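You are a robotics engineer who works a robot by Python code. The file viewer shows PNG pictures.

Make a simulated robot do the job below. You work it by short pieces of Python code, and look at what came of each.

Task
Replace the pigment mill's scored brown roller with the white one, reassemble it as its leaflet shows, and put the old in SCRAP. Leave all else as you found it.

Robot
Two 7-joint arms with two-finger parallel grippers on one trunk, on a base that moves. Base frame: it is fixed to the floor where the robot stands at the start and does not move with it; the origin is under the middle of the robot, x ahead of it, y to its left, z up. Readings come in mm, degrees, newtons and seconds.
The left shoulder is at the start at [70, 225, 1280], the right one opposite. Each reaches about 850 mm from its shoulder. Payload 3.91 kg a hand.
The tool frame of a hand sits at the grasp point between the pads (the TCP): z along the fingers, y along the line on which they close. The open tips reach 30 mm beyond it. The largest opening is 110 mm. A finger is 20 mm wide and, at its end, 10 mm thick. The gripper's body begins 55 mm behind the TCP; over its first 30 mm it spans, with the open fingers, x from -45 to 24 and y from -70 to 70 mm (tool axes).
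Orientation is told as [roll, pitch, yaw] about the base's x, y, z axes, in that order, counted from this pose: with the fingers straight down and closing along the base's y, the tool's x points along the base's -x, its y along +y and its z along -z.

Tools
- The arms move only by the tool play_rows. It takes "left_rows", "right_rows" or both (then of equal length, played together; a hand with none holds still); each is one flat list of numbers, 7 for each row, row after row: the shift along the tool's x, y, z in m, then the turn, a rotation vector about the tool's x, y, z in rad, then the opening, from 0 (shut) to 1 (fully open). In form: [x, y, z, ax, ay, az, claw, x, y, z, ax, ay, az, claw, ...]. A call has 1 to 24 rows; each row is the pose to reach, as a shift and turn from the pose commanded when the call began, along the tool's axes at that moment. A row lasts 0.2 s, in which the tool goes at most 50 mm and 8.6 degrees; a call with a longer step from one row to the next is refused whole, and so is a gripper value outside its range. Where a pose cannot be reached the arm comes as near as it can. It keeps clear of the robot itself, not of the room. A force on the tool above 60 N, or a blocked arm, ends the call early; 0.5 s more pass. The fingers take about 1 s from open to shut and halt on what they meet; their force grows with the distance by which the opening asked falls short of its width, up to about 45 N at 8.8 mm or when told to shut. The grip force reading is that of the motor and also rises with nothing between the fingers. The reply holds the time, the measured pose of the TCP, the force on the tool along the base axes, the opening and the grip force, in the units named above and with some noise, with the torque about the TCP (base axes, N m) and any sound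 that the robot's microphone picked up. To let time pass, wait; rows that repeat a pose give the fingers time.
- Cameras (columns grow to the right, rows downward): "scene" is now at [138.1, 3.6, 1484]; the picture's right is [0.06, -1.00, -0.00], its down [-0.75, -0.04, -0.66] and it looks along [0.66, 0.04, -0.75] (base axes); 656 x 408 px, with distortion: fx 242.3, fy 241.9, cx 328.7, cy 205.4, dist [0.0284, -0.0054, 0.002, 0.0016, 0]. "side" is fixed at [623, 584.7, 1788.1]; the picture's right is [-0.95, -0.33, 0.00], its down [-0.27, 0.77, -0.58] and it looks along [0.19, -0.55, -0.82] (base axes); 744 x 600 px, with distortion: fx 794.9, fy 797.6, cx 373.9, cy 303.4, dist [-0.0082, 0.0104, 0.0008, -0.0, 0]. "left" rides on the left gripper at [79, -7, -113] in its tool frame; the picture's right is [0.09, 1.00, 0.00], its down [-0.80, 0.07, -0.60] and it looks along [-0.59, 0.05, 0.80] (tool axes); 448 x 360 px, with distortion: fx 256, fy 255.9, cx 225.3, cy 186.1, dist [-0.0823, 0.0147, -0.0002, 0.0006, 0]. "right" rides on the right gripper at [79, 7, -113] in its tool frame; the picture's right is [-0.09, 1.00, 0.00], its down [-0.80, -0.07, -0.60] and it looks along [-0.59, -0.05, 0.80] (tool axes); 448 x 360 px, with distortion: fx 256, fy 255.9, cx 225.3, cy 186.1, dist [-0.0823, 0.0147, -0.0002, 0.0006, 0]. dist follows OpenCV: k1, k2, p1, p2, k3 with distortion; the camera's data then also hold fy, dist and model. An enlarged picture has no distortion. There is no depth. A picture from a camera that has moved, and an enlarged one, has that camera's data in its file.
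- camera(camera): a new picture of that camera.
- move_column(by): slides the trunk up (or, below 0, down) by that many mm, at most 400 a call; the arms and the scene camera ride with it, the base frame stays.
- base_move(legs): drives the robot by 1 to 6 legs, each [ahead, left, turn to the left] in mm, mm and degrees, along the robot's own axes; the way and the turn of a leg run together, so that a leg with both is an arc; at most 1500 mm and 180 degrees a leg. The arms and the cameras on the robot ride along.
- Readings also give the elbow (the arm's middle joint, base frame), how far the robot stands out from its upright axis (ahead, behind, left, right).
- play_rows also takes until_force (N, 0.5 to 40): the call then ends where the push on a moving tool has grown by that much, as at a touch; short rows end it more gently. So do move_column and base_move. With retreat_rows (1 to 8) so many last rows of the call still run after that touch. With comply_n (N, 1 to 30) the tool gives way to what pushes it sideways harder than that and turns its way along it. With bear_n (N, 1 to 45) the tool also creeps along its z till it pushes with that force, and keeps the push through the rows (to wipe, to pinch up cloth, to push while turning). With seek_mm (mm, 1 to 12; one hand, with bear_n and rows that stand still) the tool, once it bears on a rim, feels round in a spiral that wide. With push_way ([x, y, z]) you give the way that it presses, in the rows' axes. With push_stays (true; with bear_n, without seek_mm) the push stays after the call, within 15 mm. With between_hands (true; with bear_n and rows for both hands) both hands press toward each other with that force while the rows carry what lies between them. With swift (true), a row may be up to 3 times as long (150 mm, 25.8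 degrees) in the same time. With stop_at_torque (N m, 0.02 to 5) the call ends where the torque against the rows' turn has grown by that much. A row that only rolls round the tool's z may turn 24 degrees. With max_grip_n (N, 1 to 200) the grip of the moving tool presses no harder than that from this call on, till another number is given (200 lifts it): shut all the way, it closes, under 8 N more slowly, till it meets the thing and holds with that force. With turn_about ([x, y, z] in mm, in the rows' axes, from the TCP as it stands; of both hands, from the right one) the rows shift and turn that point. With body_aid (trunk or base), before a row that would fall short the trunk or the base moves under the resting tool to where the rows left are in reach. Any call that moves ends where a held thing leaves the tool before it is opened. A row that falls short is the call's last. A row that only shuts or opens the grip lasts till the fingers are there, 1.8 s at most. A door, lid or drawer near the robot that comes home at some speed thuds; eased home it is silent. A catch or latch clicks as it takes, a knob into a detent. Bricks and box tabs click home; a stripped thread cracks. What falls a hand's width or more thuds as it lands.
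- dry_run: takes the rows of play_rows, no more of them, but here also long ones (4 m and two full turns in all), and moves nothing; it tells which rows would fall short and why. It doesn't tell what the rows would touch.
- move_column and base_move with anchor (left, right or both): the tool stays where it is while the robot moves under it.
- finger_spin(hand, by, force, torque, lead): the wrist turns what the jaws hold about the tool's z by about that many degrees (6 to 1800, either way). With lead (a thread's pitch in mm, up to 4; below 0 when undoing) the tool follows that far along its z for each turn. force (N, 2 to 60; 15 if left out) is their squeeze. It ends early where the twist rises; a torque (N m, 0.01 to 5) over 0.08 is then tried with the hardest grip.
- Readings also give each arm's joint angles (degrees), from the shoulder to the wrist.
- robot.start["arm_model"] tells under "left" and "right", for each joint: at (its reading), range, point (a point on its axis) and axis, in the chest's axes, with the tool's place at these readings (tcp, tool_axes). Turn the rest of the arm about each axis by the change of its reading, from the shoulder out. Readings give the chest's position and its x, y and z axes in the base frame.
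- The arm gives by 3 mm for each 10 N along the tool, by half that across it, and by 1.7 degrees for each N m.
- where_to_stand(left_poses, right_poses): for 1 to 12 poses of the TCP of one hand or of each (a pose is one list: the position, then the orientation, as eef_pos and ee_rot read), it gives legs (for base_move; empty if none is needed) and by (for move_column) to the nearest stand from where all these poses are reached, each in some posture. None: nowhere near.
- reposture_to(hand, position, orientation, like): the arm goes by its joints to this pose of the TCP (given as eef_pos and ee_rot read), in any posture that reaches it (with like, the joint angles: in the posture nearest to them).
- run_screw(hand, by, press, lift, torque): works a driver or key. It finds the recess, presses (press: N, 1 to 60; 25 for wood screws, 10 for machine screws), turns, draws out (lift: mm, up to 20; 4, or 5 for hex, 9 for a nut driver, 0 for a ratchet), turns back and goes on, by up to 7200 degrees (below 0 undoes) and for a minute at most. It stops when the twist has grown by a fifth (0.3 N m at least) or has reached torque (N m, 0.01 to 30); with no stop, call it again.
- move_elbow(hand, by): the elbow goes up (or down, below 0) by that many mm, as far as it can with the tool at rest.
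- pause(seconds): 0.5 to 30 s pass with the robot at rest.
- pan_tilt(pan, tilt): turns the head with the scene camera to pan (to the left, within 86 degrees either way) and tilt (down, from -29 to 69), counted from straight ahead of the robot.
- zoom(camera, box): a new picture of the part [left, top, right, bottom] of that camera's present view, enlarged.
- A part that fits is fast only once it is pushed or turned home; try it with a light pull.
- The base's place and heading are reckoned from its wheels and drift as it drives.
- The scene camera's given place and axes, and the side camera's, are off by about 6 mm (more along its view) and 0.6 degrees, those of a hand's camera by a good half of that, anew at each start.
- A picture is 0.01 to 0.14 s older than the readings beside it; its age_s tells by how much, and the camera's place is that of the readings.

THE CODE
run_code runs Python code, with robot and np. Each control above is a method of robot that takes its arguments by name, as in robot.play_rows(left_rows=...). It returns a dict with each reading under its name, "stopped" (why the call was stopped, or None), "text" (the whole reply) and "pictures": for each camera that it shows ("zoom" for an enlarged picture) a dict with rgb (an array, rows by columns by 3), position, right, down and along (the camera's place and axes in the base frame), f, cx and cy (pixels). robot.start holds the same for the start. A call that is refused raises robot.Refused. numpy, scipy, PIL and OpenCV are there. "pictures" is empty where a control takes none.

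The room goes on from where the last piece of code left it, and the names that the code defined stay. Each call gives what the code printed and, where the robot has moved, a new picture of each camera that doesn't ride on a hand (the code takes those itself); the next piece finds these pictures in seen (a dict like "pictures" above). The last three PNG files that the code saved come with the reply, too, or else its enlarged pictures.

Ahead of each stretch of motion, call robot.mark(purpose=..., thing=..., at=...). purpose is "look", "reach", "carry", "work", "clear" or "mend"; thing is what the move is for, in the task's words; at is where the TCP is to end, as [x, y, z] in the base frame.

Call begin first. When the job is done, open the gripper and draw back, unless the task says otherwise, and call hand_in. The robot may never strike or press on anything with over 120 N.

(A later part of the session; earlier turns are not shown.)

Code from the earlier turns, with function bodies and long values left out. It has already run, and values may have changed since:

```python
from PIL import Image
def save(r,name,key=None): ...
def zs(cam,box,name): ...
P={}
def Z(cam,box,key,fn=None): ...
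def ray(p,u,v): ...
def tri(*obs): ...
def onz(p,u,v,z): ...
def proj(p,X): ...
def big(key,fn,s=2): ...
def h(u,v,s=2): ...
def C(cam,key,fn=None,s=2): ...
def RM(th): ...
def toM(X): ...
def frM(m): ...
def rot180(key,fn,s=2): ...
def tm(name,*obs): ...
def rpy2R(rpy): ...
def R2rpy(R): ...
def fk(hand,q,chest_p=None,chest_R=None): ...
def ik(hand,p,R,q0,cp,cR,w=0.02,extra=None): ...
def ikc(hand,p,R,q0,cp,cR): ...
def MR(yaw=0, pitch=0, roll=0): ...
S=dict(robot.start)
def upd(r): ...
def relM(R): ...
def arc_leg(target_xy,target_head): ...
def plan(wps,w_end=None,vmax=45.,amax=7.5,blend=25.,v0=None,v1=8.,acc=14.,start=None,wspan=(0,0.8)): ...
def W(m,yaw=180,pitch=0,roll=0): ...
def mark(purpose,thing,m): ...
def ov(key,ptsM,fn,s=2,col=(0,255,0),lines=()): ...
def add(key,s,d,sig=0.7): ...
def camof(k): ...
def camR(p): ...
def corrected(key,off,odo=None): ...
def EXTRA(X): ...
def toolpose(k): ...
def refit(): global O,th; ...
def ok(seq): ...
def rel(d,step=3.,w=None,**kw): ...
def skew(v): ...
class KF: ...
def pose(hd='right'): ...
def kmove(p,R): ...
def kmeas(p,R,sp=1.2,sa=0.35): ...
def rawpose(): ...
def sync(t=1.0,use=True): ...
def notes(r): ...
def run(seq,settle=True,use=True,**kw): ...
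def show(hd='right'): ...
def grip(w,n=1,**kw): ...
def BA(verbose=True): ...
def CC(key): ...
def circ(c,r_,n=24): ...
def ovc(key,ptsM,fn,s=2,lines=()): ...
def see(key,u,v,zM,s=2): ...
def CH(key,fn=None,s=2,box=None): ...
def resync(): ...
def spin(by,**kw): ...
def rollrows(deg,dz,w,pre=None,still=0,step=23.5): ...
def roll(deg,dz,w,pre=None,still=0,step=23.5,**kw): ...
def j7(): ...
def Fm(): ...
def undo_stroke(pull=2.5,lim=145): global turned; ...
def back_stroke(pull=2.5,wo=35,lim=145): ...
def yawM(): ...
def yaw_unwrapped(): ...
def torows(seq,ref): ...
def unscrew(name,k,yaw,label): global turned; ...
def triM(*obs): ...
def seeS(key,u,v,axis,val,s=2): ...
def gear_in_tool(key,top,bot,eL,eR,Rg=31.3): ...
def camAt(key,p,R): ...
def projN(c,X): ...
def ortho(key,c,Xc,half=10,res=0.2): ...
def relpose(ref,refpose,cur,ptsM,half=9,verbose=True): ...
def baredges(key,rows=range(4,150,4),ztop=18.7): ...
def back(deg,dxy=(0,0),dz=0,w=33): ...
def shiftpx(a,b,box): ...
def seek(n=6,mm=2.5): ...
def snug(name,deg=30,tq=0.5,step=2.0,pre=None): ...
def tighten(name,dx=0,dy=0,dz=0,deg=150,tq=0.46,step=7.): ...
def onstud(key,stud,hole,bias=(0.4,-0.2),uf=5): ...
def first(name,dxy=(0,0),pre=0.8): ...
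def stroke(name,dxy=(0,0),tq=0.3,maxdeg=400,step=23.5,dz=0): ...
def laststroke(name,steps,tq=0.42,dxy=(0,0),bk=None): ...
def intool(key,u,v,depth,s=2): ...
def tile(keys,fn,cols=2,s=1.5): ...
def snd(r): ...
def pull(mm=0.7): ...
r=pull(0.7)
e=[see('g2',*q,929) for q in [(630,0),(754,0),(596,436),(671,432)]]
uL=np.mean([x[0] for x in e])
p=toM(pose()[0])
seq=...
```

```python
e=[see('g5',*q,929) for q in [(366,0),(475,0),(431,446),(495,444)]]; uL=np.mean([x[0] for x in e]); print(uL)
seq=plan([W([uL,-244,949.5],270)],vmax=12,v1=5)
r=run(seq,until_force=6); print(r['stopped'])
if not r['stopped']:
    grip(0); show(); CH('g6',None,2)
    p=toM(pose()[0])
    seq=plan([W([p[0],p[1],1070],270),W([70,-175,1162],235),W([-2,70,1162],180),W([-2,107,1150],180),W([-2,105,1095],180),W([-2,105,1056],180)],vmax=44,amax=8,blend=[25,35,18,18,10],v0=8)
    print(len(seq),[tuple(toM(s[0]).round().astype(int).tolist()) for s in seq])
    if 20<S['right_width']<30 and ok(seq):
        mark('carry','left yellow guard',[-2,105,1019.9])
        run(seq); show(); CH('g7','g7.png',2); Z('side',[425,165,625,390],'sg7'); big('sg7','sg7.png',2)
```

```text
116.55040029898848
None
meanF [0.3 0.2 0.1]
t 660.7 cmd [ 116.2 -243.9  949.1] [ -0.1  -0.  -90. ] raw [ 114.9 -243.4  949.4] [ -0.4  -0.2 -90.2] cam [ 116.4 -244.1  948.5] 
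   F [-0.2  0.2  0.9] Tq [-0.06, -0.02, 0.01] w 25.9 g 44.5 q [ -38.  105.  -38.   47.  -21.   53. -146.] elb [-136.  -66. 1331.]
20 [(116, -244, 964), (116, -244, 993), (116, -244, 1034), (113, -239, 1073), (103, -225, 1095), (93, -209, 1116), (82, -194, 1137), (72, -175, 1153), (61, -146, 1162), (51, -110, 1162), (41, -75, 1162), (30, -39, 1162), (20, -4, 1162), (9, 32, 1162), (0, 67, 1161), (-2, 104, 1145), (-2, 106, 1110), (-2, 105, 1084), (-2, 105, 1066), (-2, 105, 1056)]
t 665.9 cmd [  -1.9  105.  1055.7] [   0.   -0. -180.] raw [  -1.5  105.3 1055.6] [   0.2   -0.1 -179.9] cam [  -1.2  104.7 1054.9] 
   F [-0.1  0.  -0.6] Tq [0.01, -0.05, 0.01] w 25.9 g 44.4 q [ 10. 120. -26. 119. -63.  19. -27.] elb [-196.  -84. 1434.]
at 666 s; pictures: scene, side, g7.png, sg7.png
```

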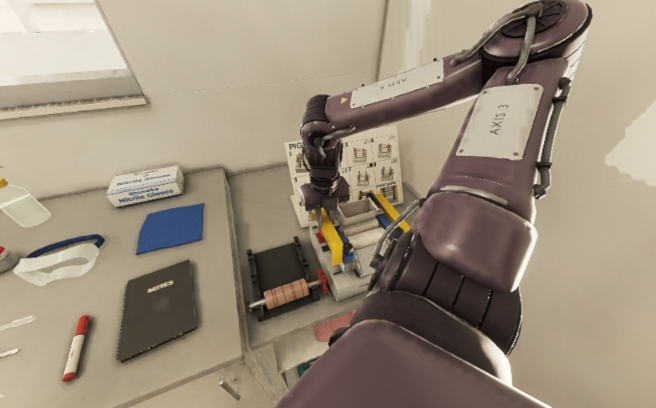

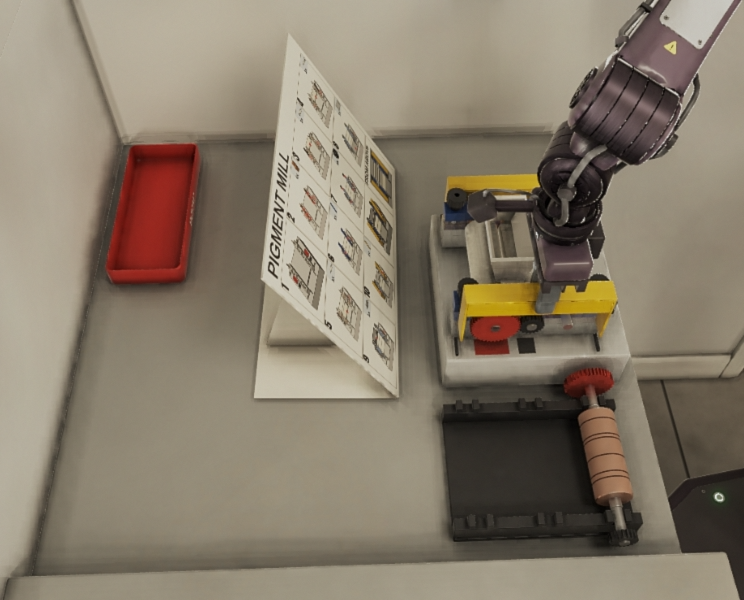

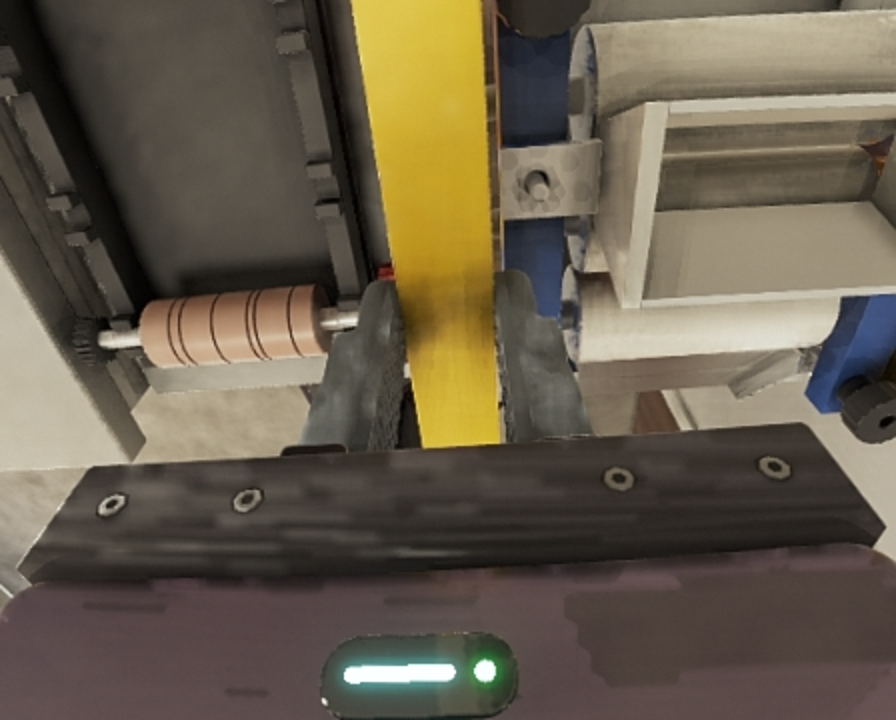

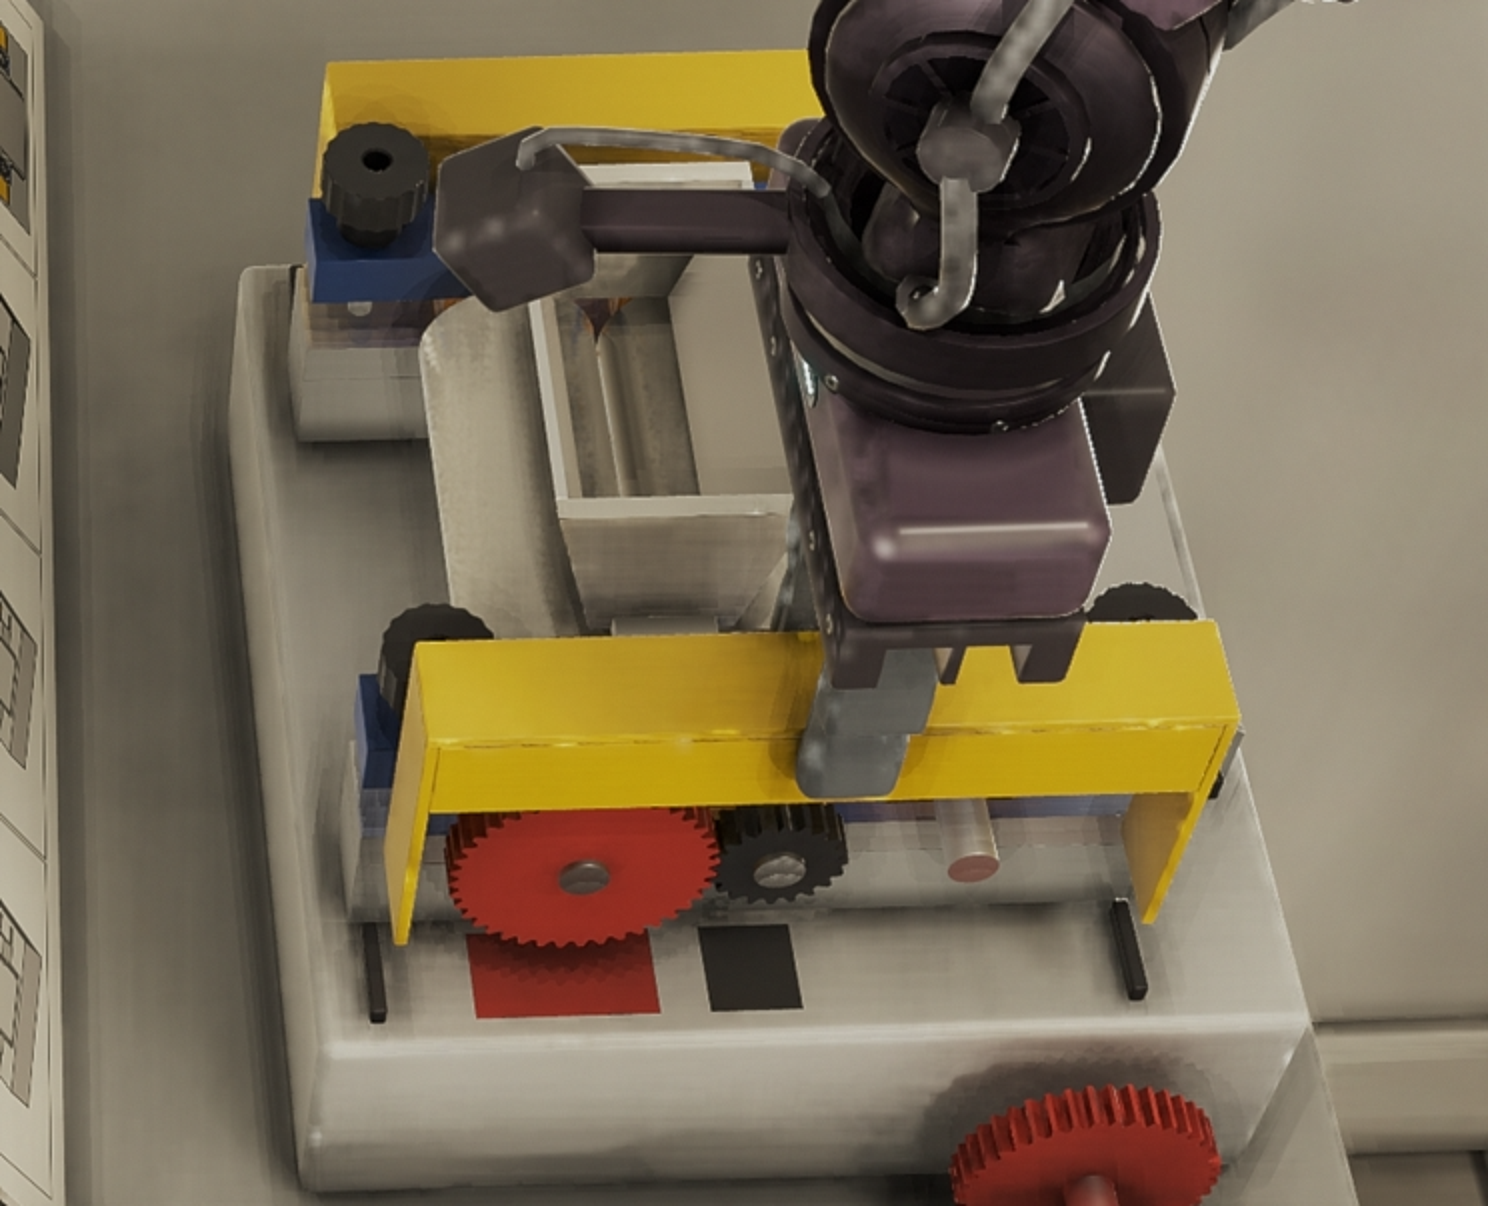

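```python
dzg=1055.7-1019.5
print('home top',seeS('sd1',409,736,2,999.3).round(1),'feet',[seeS('sd1',*q,2,917.3).round(1) for q in [(395,1022),(1122,1001)]])
print('now top',seeS('sg7',415,643,2,999.3+dzg).round(1),seeS('sg7',1213,621,2,999.3+dzg).round(1),'feet',[seeS('sg7',*q,2,917.3+dzg).round(1) for q in [(400.5,945),(1149,922)]])
print(shiftpx('sd1','sd1',(190,490,210,515)))
print('pin',see('g7',541,192,997.6),'FR nut',see('g7',877,422,1008.2))
def crop(k,b,s=6): return Image.fromarray(P[k]['rgb']).crop(b).resize(((b[2]-b[0])*s,(b[3]-b[1])*s),Image.BICUBIC)
T_=Image.new('RGB',(1440,540))
for i,(k,b) in enumerate([('sd1',(170,440,230,530)),('sg7',(170,440,230,530)),('sd1',(540,430,600,520)),('sg7',(540,430,600,520))]): T_.paste(crop(k,b),(360*i,0))
T_.save('a.png')
```

```text
home top [ 88.   93.4 999.3] feet [array([ 86.8, 118.6, 917.3]), array([-87. , 118.8, 917.3])]
now top [  89.8   94.1 1035.5] [ -85.6   94.3 1035.5] feet [array([ 88.6, 120. , 953.5]), array([-85.1, 119.8, 953.5])]
(0.0, 0.0, 1.0)
pin [ 22.5  73.4 997.6] FR nut [ -81.6  -71.7 1008.2]
at 666 s; pictures: a.png
```

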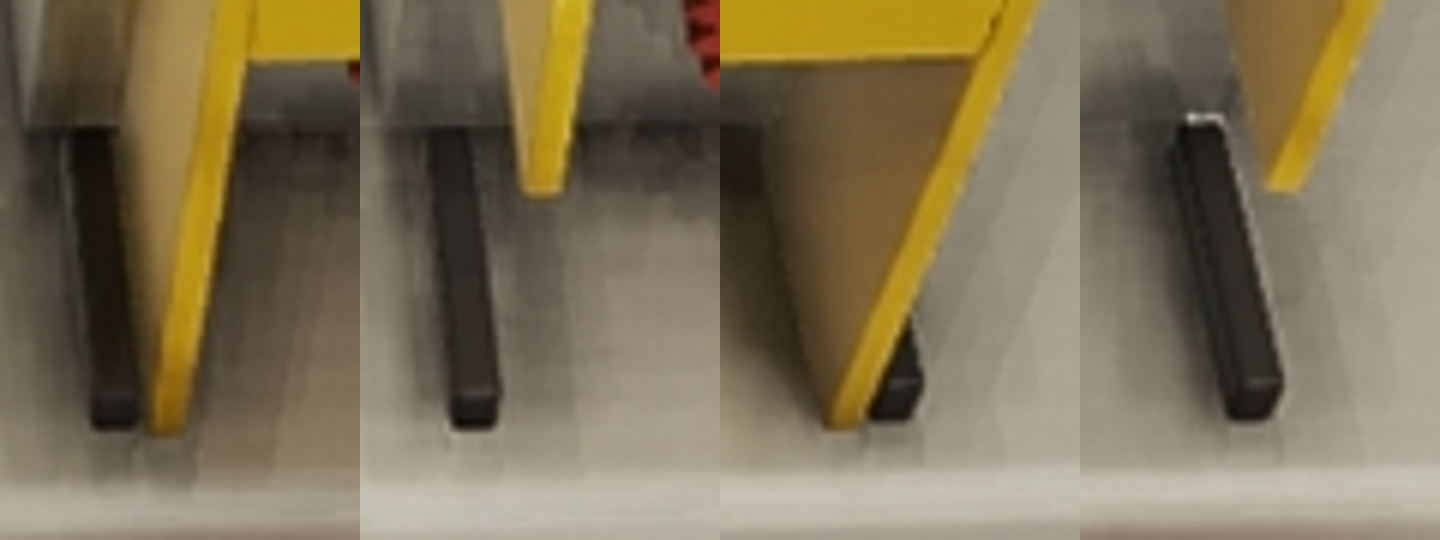

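```python
p=toM(pose()[0])
seq=plan([W([p[0]-1.7,p[1]-0.9,1045],180),W([p[0]-1.7,p[1]-0.9,1029],180)],vmax=9,v1=4,blend=4); r=run(seq,until_force=6); show()
Z('side',[425,165,625,390],'sg8'); dzg=toM(pose()[0])[2]-1019.5
T_=Image.new('RGB',(1440,540))
for i,(k,b) in enumerate([('sd1',(170,440,230,530)),('sg8',(170,440,230,530)),('sd1',(540,430,600,520)),('sg8',(540,430,600,520))]): T_.paste(crop(k,b),(360*i,0))
T_.save('a.png')
```

```text
t 667.4 cmd [  -3.8  104.  1028.9] [   0.   -0. -180.] raw [  -4.6  104.1 1029.4] [   0.2   -0.2 -179.9] cam [  -4.   102.8 1028.5] 
   F [ 0.4 -0.5 -1.3] Tq [0.0, 0.0, 0.03] w 25.9 g 44.7 q [  8. 117. -28. 119. -61.  15. -27.] elb [-190.  -85. 1422.]
at 667 s; pictures: scene, side, a.png
```

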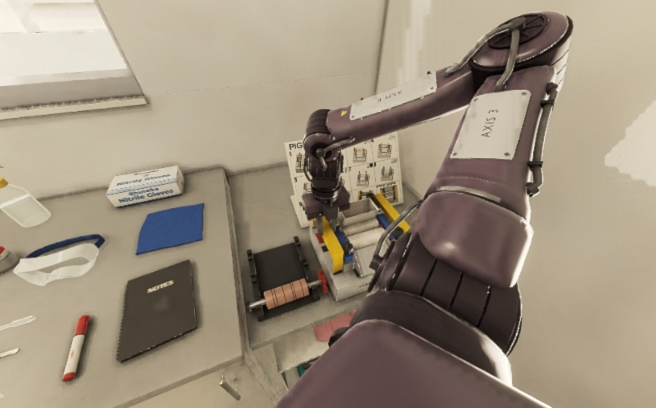

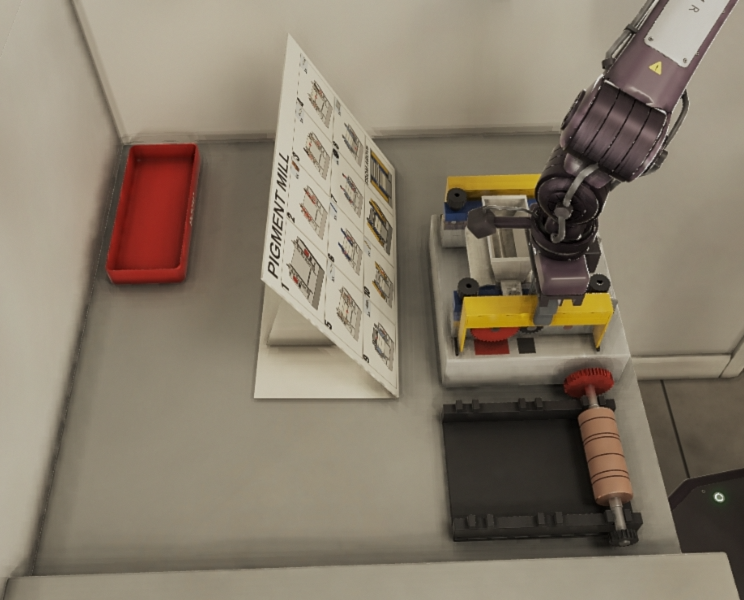

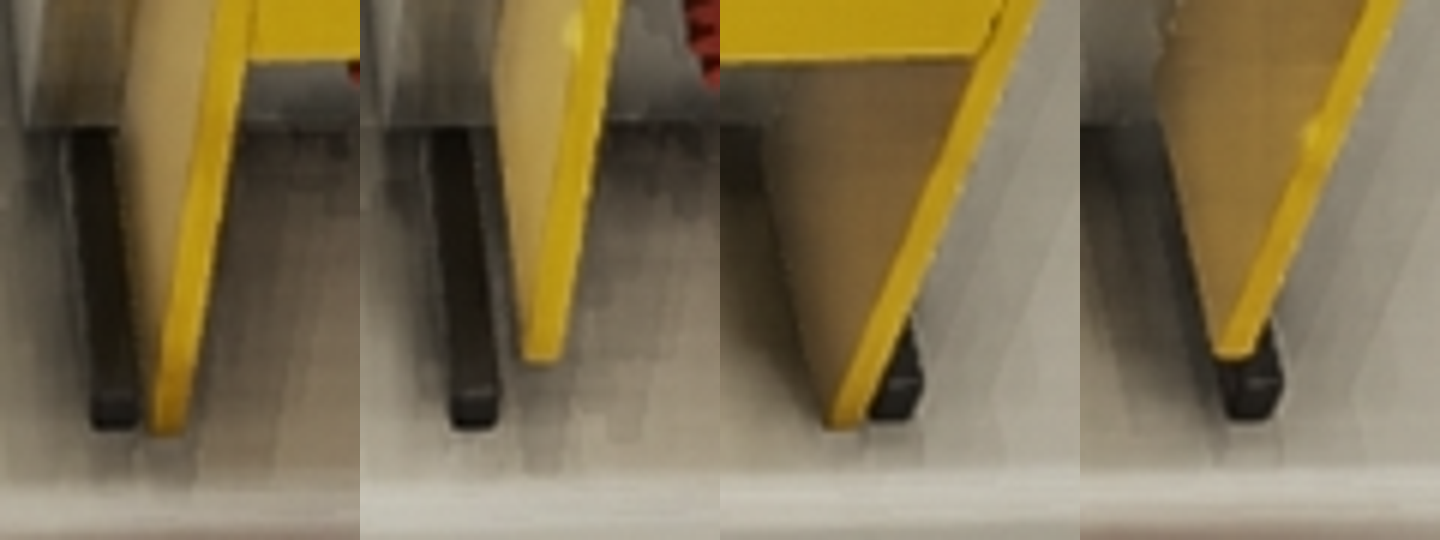

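```python
mark('work','left yellow guard',[-3.6,104,1019.5])
p=toM(pose()[0])
seq=[W([p[0]+0.2,p[1],p[2]-1.2*i],180)+(0,) for i in range(1,11)]
r=run(seq,use=False,until_force=5); snd(r); show()
if 'snap' in r['text']: pull(0.8)
Z('side',[425,165,625,390],'sg9'); big('sg9','sg9.png',2); print(shiftpx('sd1','sg9',(180,480,215,520)),shiftpx('sd1','sg9',(545,470,585,510)))
```

```text
NOTE ["stopped in row 7 (right hand): the force on the tool changed by as much as was asked; the commanded pose now lies on the row's line, as far along as the tool got"]
['t: 669.3', "stopped in row 7 (right hand): the force on the tool changed by as much as was asked; the commanded pose now lies on the row's line, as far along as the tool got"]
t 669.3 cmd [  -3.6  104.  1024. ] [  0.   0. 180.] raw [  -3.5  105.9 1024. ] [   0.1    0.6 -179.7] cam [  -3.3  104.4 1024.8] 
   F [-0.8  0.8  0.1] Tq [0.02, -0.12, 0.01] w 25.9 g 44.5 q [  8. 117. -28. 119. -60.  14. -27.] elb [-187.  -86. 1419.]
(-3.2, -2.8, 0.92) (-2.8, -0.8, 0.9)
at 669 s; pictures: scene, side, sg9.png
```

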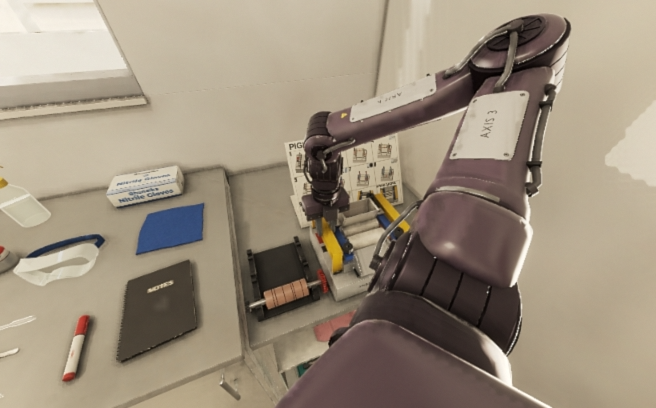

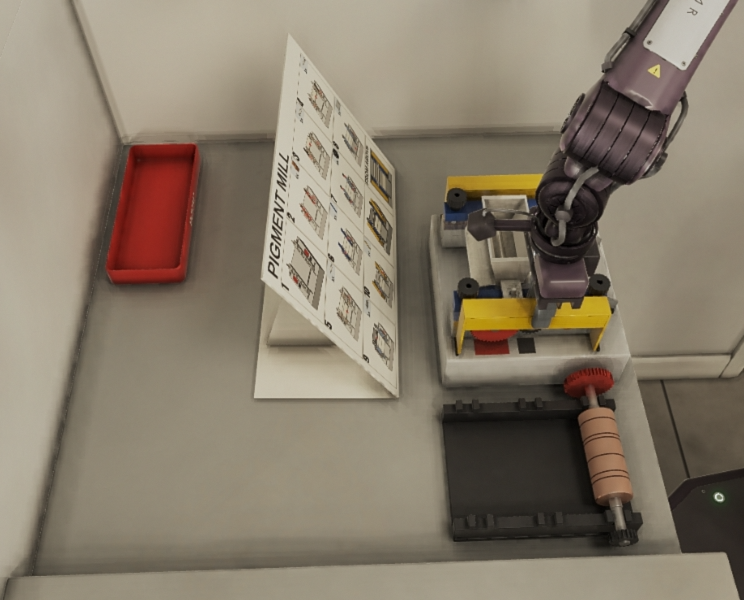

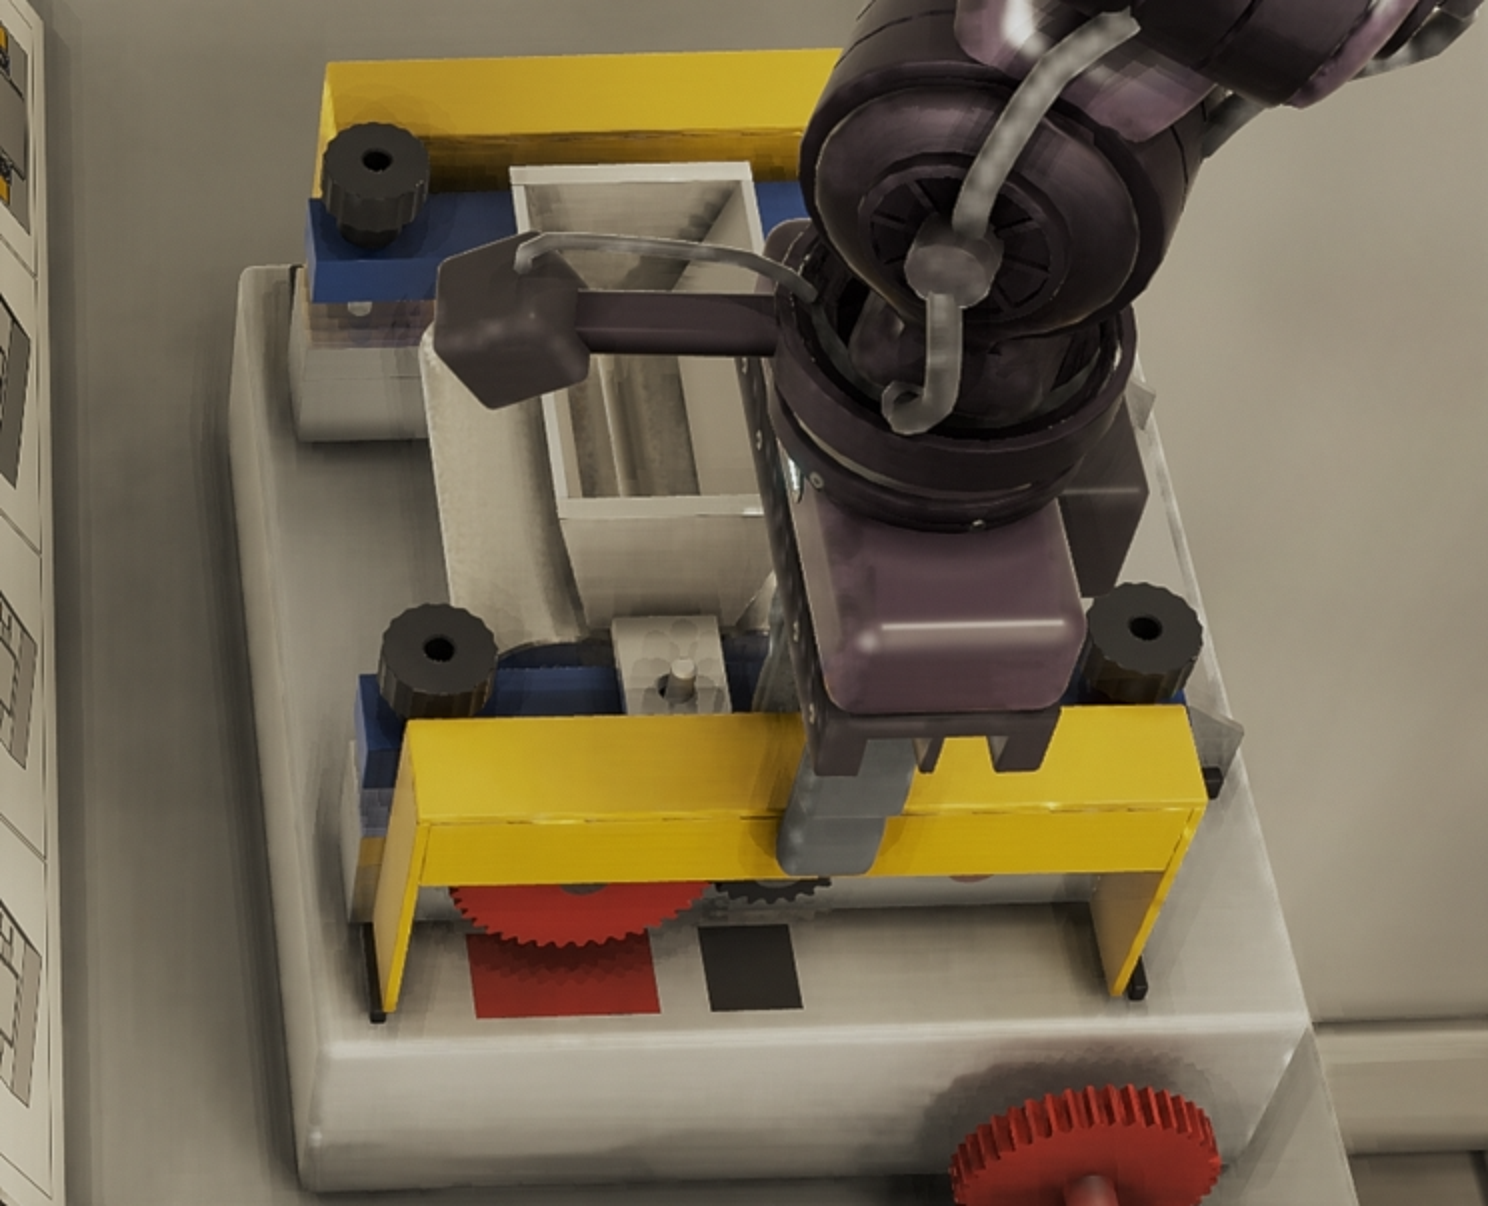

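```python
mark('mend','left yellow guard',[-4.3,104,1019.5])
p=toM(pose()[0])
r=run([W([p[0]-0.3,p[1],p[2]+1.8],180)+(0,),W([p[0]-0.8,p[1],p[2]+2.0],180)+(0,)],use=False); show()
Z('side',[425,165,625,390],'sg10')
T_=Image.new('RGB',(1440,540))
for i,(k,b) in enumerate([('sd1',(170,440,230,530)),('sg10',(170,440,230,530)),('sd1',(540,430,600,520)),('sg10',(540,430,600,520))]): T_.paste(crop(k,b),(360*i,0))
T_.save('a.png')
```

```text
t 669.8 cmd [  -4.4  104.  1026. ] [  0.   0. 180.] raw [  -4.1  104.8 1027.1] [  -0.1   -0.1 -179.7] cam [  -4.1  103.5 1026.2] 
   F [-0.6 -0.1 -0.6] Tq [0.01, -0.04, 0.0] w 25.9 g 45.2 q [  8. 117. -28. 118. -61.  15. -27.] elb [-187.  -85. 1417.]
at 670 s; pictures: scene, side, a.png
```

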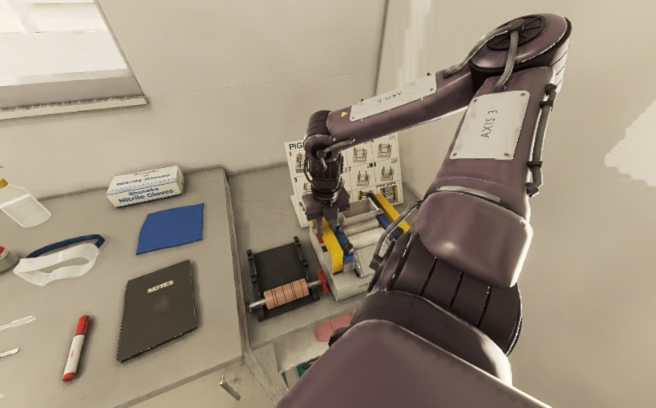

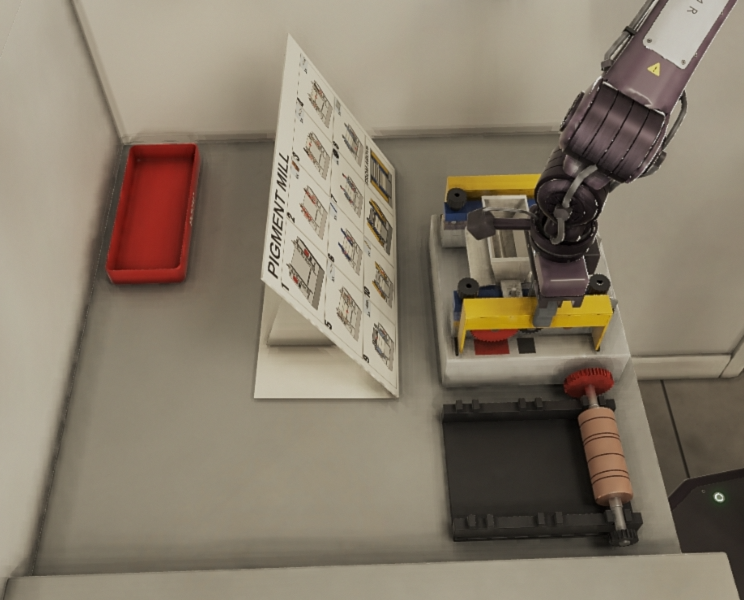

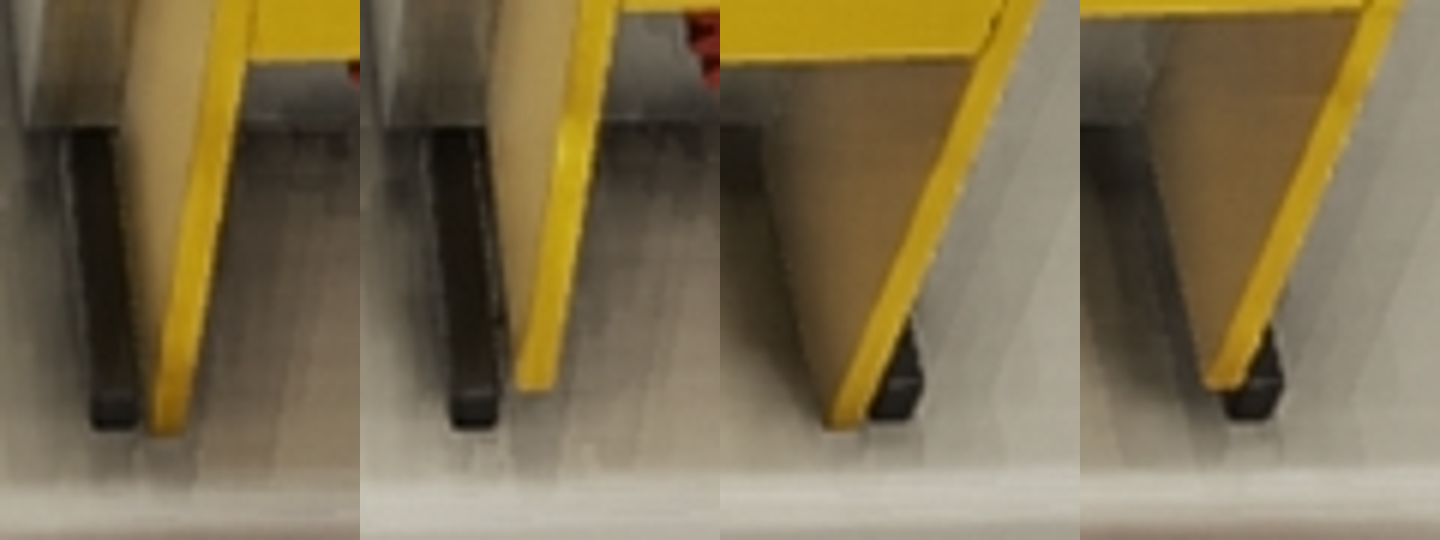

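```python
mark('work','left yellow guard',[-4.6,104,1019.5])
p=toM(pose()[0])
seq=[W([p[0]-0.25,p[1],p[2]-1.0*i],180)+(0,) for i in range(1,10)]
r=run(seq,use=False,until_force=5); snd(r); show()
if 'snap' in r['text']: pull(0.8)
Z('side',[425,165,625,390],'sg11'); big('sg11','sg11.png',2); print(shiftpx('sd1','sg11',(180,480,215,520)),shiftpx('sd1','sg11',(545,470,585,510)))
```

```text
NOTE ['heard: snap', "stopped in row 9 (right hand): the force on the tool changed by as much as was asked; the commanded pose now lies on the row's line, as far along as the tool got"]
['t: 672.3', 'heard: snap', "stopped in row 9 (right hand): the force on the tool changed by as much as was asked; the commanded pose now lies on the row's line, as far along as the tool got"]
t 672.3 cmd [  -4.7  104.  1019.9] [  0.   0. 180.] raw [  -3.8  104.3 1019.9] [  -0.2   -0.1 -179.7] cam [  -3.4  104.1 1019.4] 
   F [ 1.   0.2 -3.3] Tq [0.07, 0.04, -0.02] w 25.9 g 44.3 q [  8. 116. -29. 118. -60.  14. -28.] elb [-186.  -87. 1415.]
pull F [ 1.3  0.4 -2.6]
(0.0, -0.4, 0.97) (0.0, 0.0, 0.99)
at 673 s; pictures: scene, side, sg11.png
```

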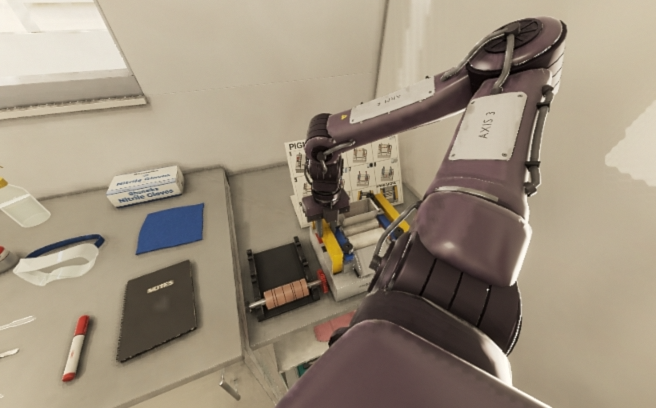

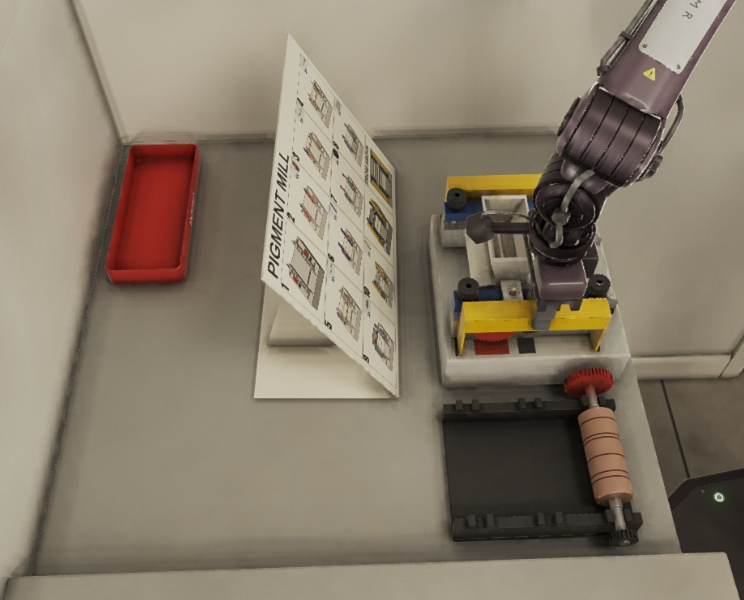

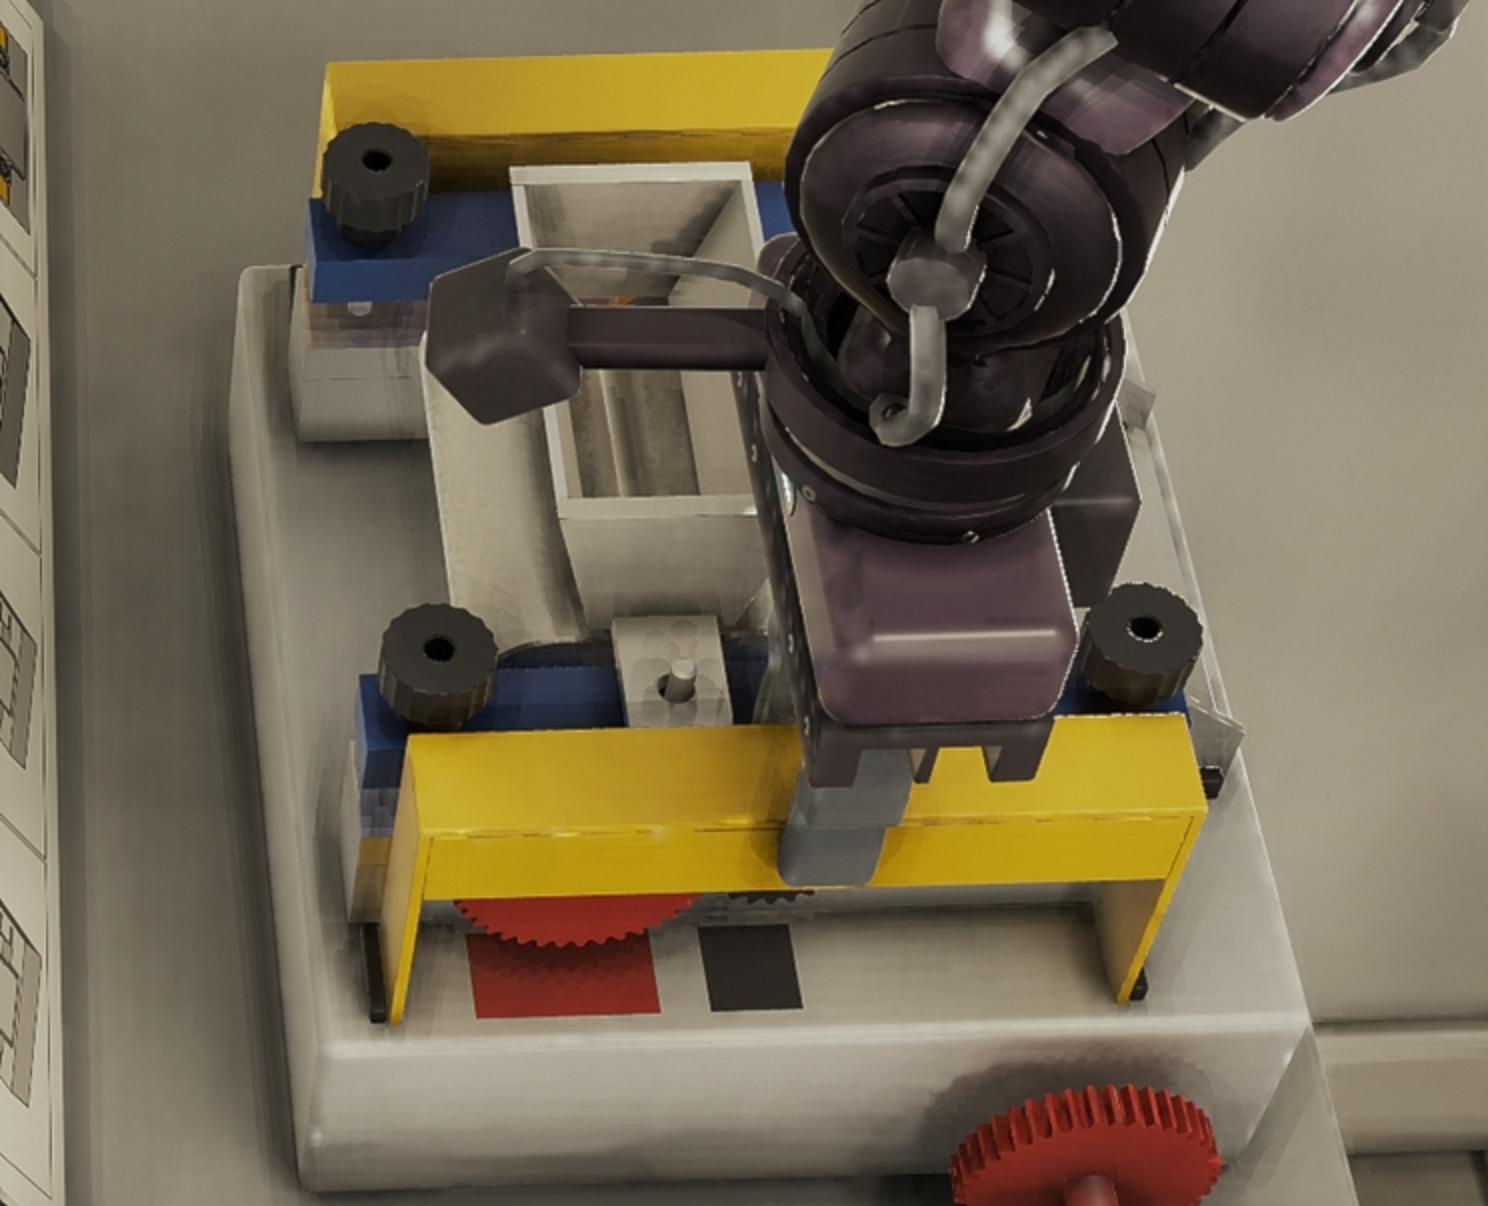

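```python
Z('scene',[200,280,400,408],'sc5'); big('sc5','sc5.png',2)
Z('side',[80,120,240,300],'st1'); big('st1','st1.png',2)
print(robot.start['arm_model']['right'])
```

```text
{'at': [-17.56, 146.23, 22.52, 96.27, -74.78, 51.15, 124.45], 'range': [[-66.0, 170.0], [-23.0, 147.0], [-147.0, 147.0], [2.0, 144.0], [-84.0, 84.0], [-115.0, 115.0], [-172.0, 172.0]], 'point': [[64.8, -154.2, 0.6], [64.8, -224.2, 0.6], [87.0, -274.2, 72.1], [157.9, -384.4, 237.3], [425.0, -287.3, 207.8], [458.4, -335.5, 161.0], [458.7, -335.5, 106.0]], 'axis': [[0.0, -1.0, 0.0006], [-0.9546, 0.0002, 0.2978], [0.2476, -0.5554, 0.7939], [-0.2128, 0.7682, 0.6038], [0.3493, -0.5173, 0.7813], [0.8247, 0.5656, 0.0057], [0.007, -0.0001, -1.0]], 'slides': [False, False, False, False, False, False, False], 'tcp': [459.7, -335.5, -29.0], 'tool_axes': [[-1.0, 0.0002, -0.007], [0.0002, 1.0, -0.0001], [0.007, -0.0001, -1.0]]}
at 673 s; pictures: sc5.png, st1.png
```

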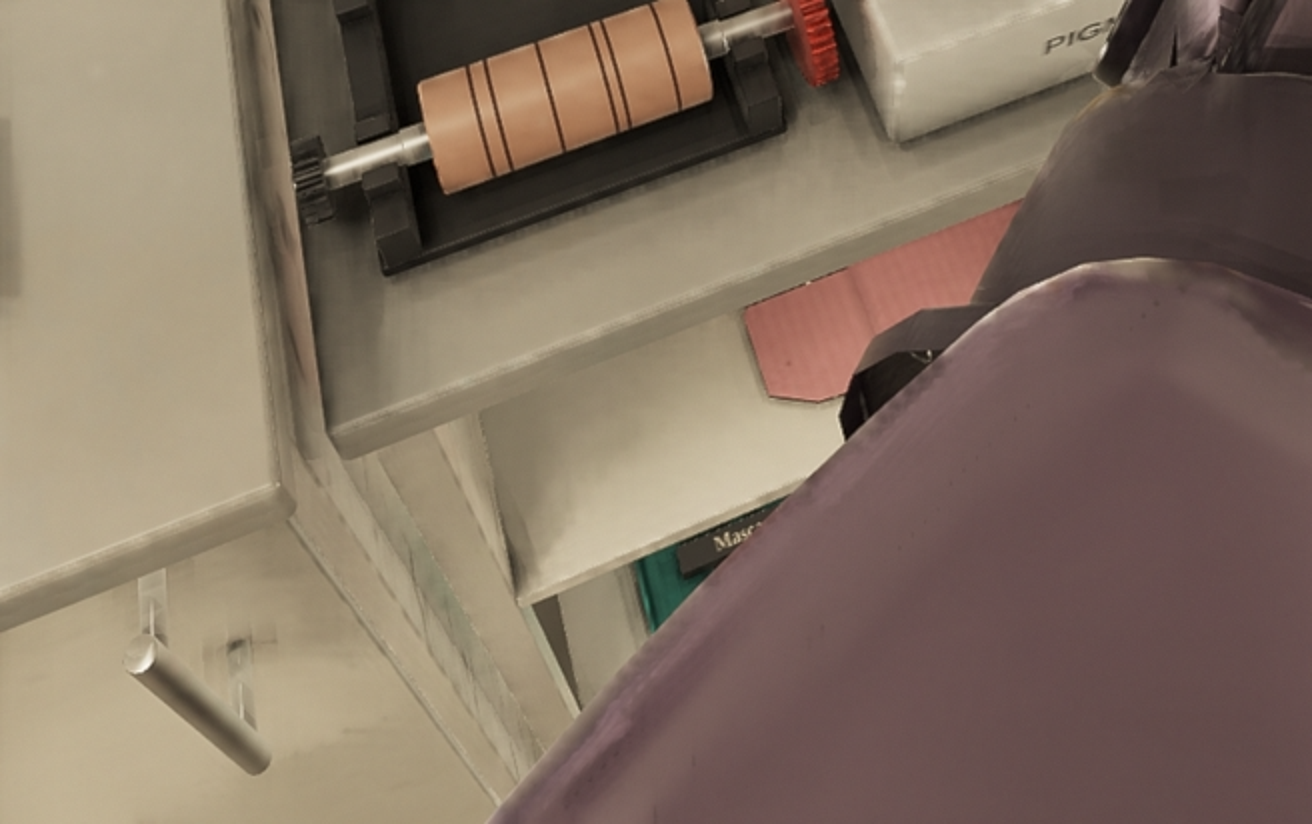

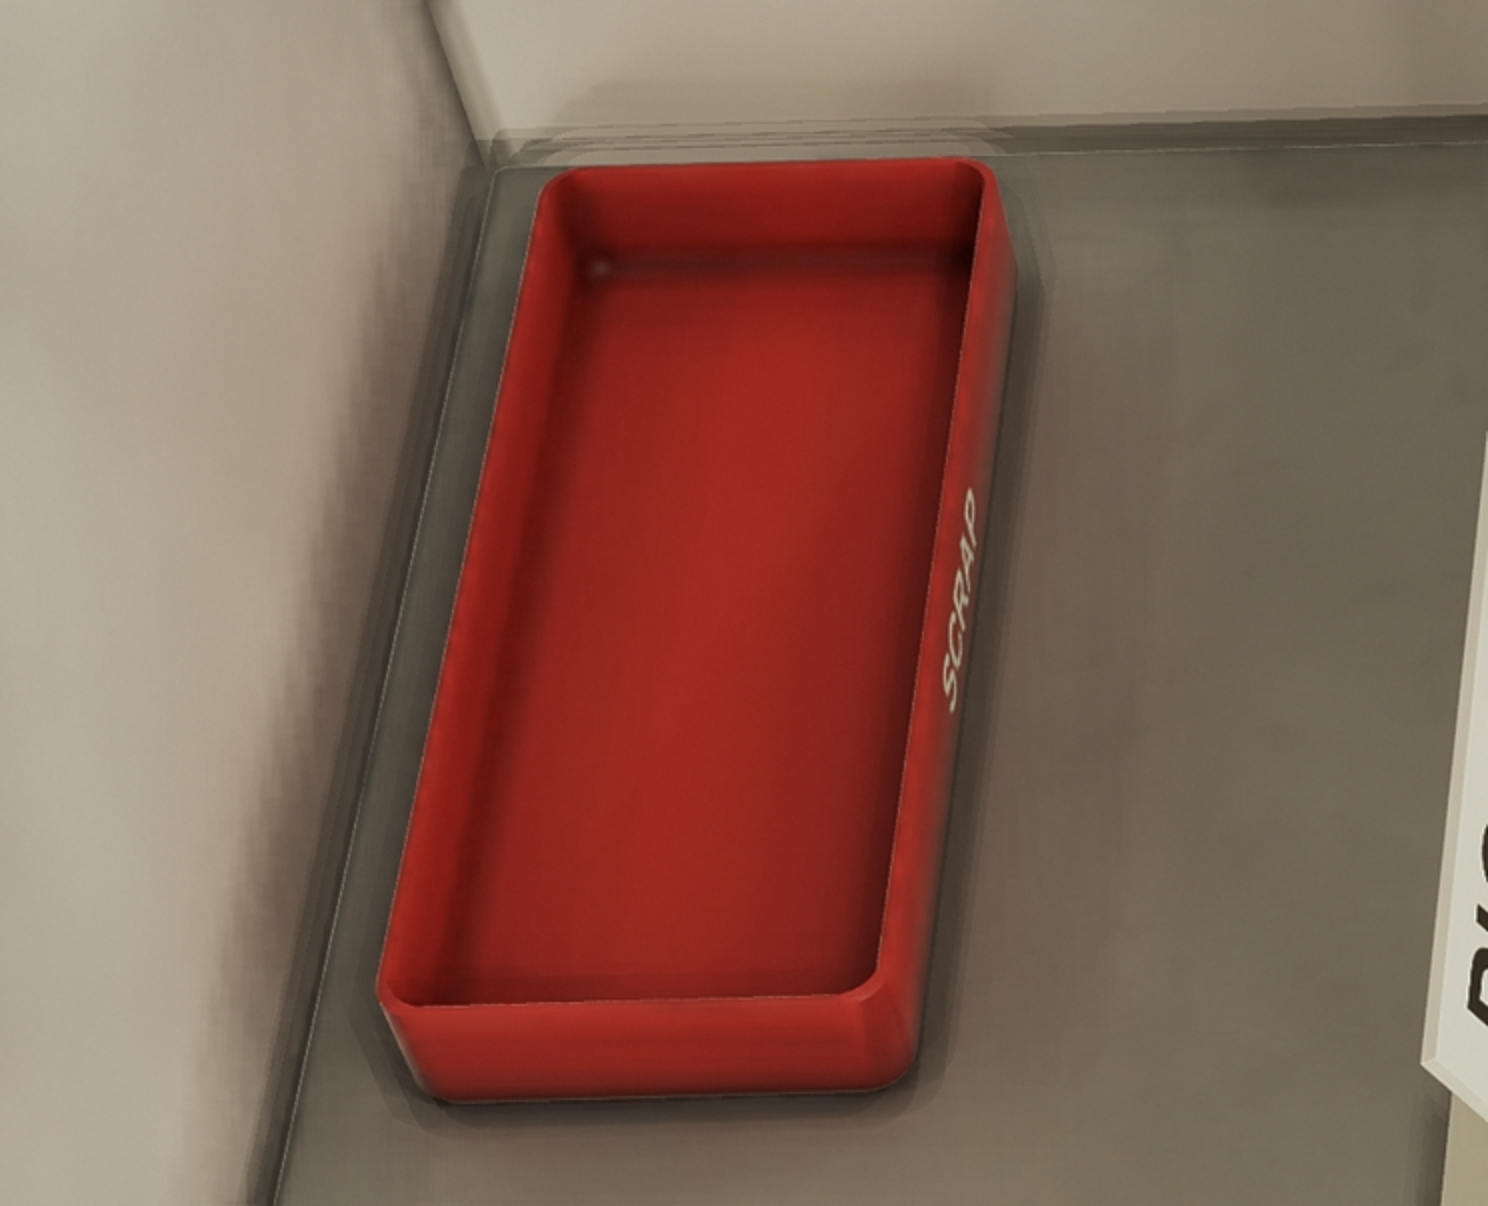

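```python
print('bottom',[seeS('st1',*q,2,847).round(0) for q in [(460,1103),(860,1091),(918,1040),(1017,275)]])
for z in (880,885,890):
    print(z,'rim outer',[seeS('st1',*q,2,z).round(0) for q in [(430,1013),(840,1002),(887,965),(998,200),(950,157),(590,167),(538,200),(379,975)]])
print('inner floor far',seeS('st1',780,268,2,850), 'inner rim near',seeS('st1',876,965,2,885),seeS('st1',985,200,2,885))
Z('side',[240,20,420,420],'st2'); big('st2','st2.png',2)
Z('scene',[270,110,420,240],'sc6'); big('sc6','sc6.png',2)
Z('side',[600,330,744,600],'st3'); big('st3','st3.png',2)
```

```text
bottom [array([571., -64., 847.]), array([483., -64., 847.]), array([472., -78., 847.]), array([ 473., -317.,  847.])]
880 rim outer [array([569., -64., 880.]), array([481., -64., 880.]), array([472., -73., 880.]), array([ 471., -309.,  880.]), array([ 484., -324.,  880.]), array([ 571., -324.,  880.]), array([ 582., -313.,  880.]), array([582., -75., 880.])]
885 rim outer [array([567., -60., 885.]), array([479., -60., 885.]), array([470., -69., 885.]), array([ 469., -304.,  885.]), array([ 482., -319.,  885.]), array([ 569., -319.,  885.]), array([ 580., -308.,  885.]), array([579., -71., 885.])]
890 rim outer [array([565., -56., 890.]), array([478., -56., 890.]), array([469., -65., 890.]), array([ 468., -298.,  890.]), array([ 481., -314.,  890.]), array([ 567., -313.,  890.]), array([ 578., -303.,  890.]), array([577., -67., 890.])]
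inner floor far [ 531.3 -318.7  850. ] inner rim near [472.7 -69.5 885. ] [ 472.5 -303.8  885. ]
at 673 s; pictures: st2.png, sc6.png, st3.png
```

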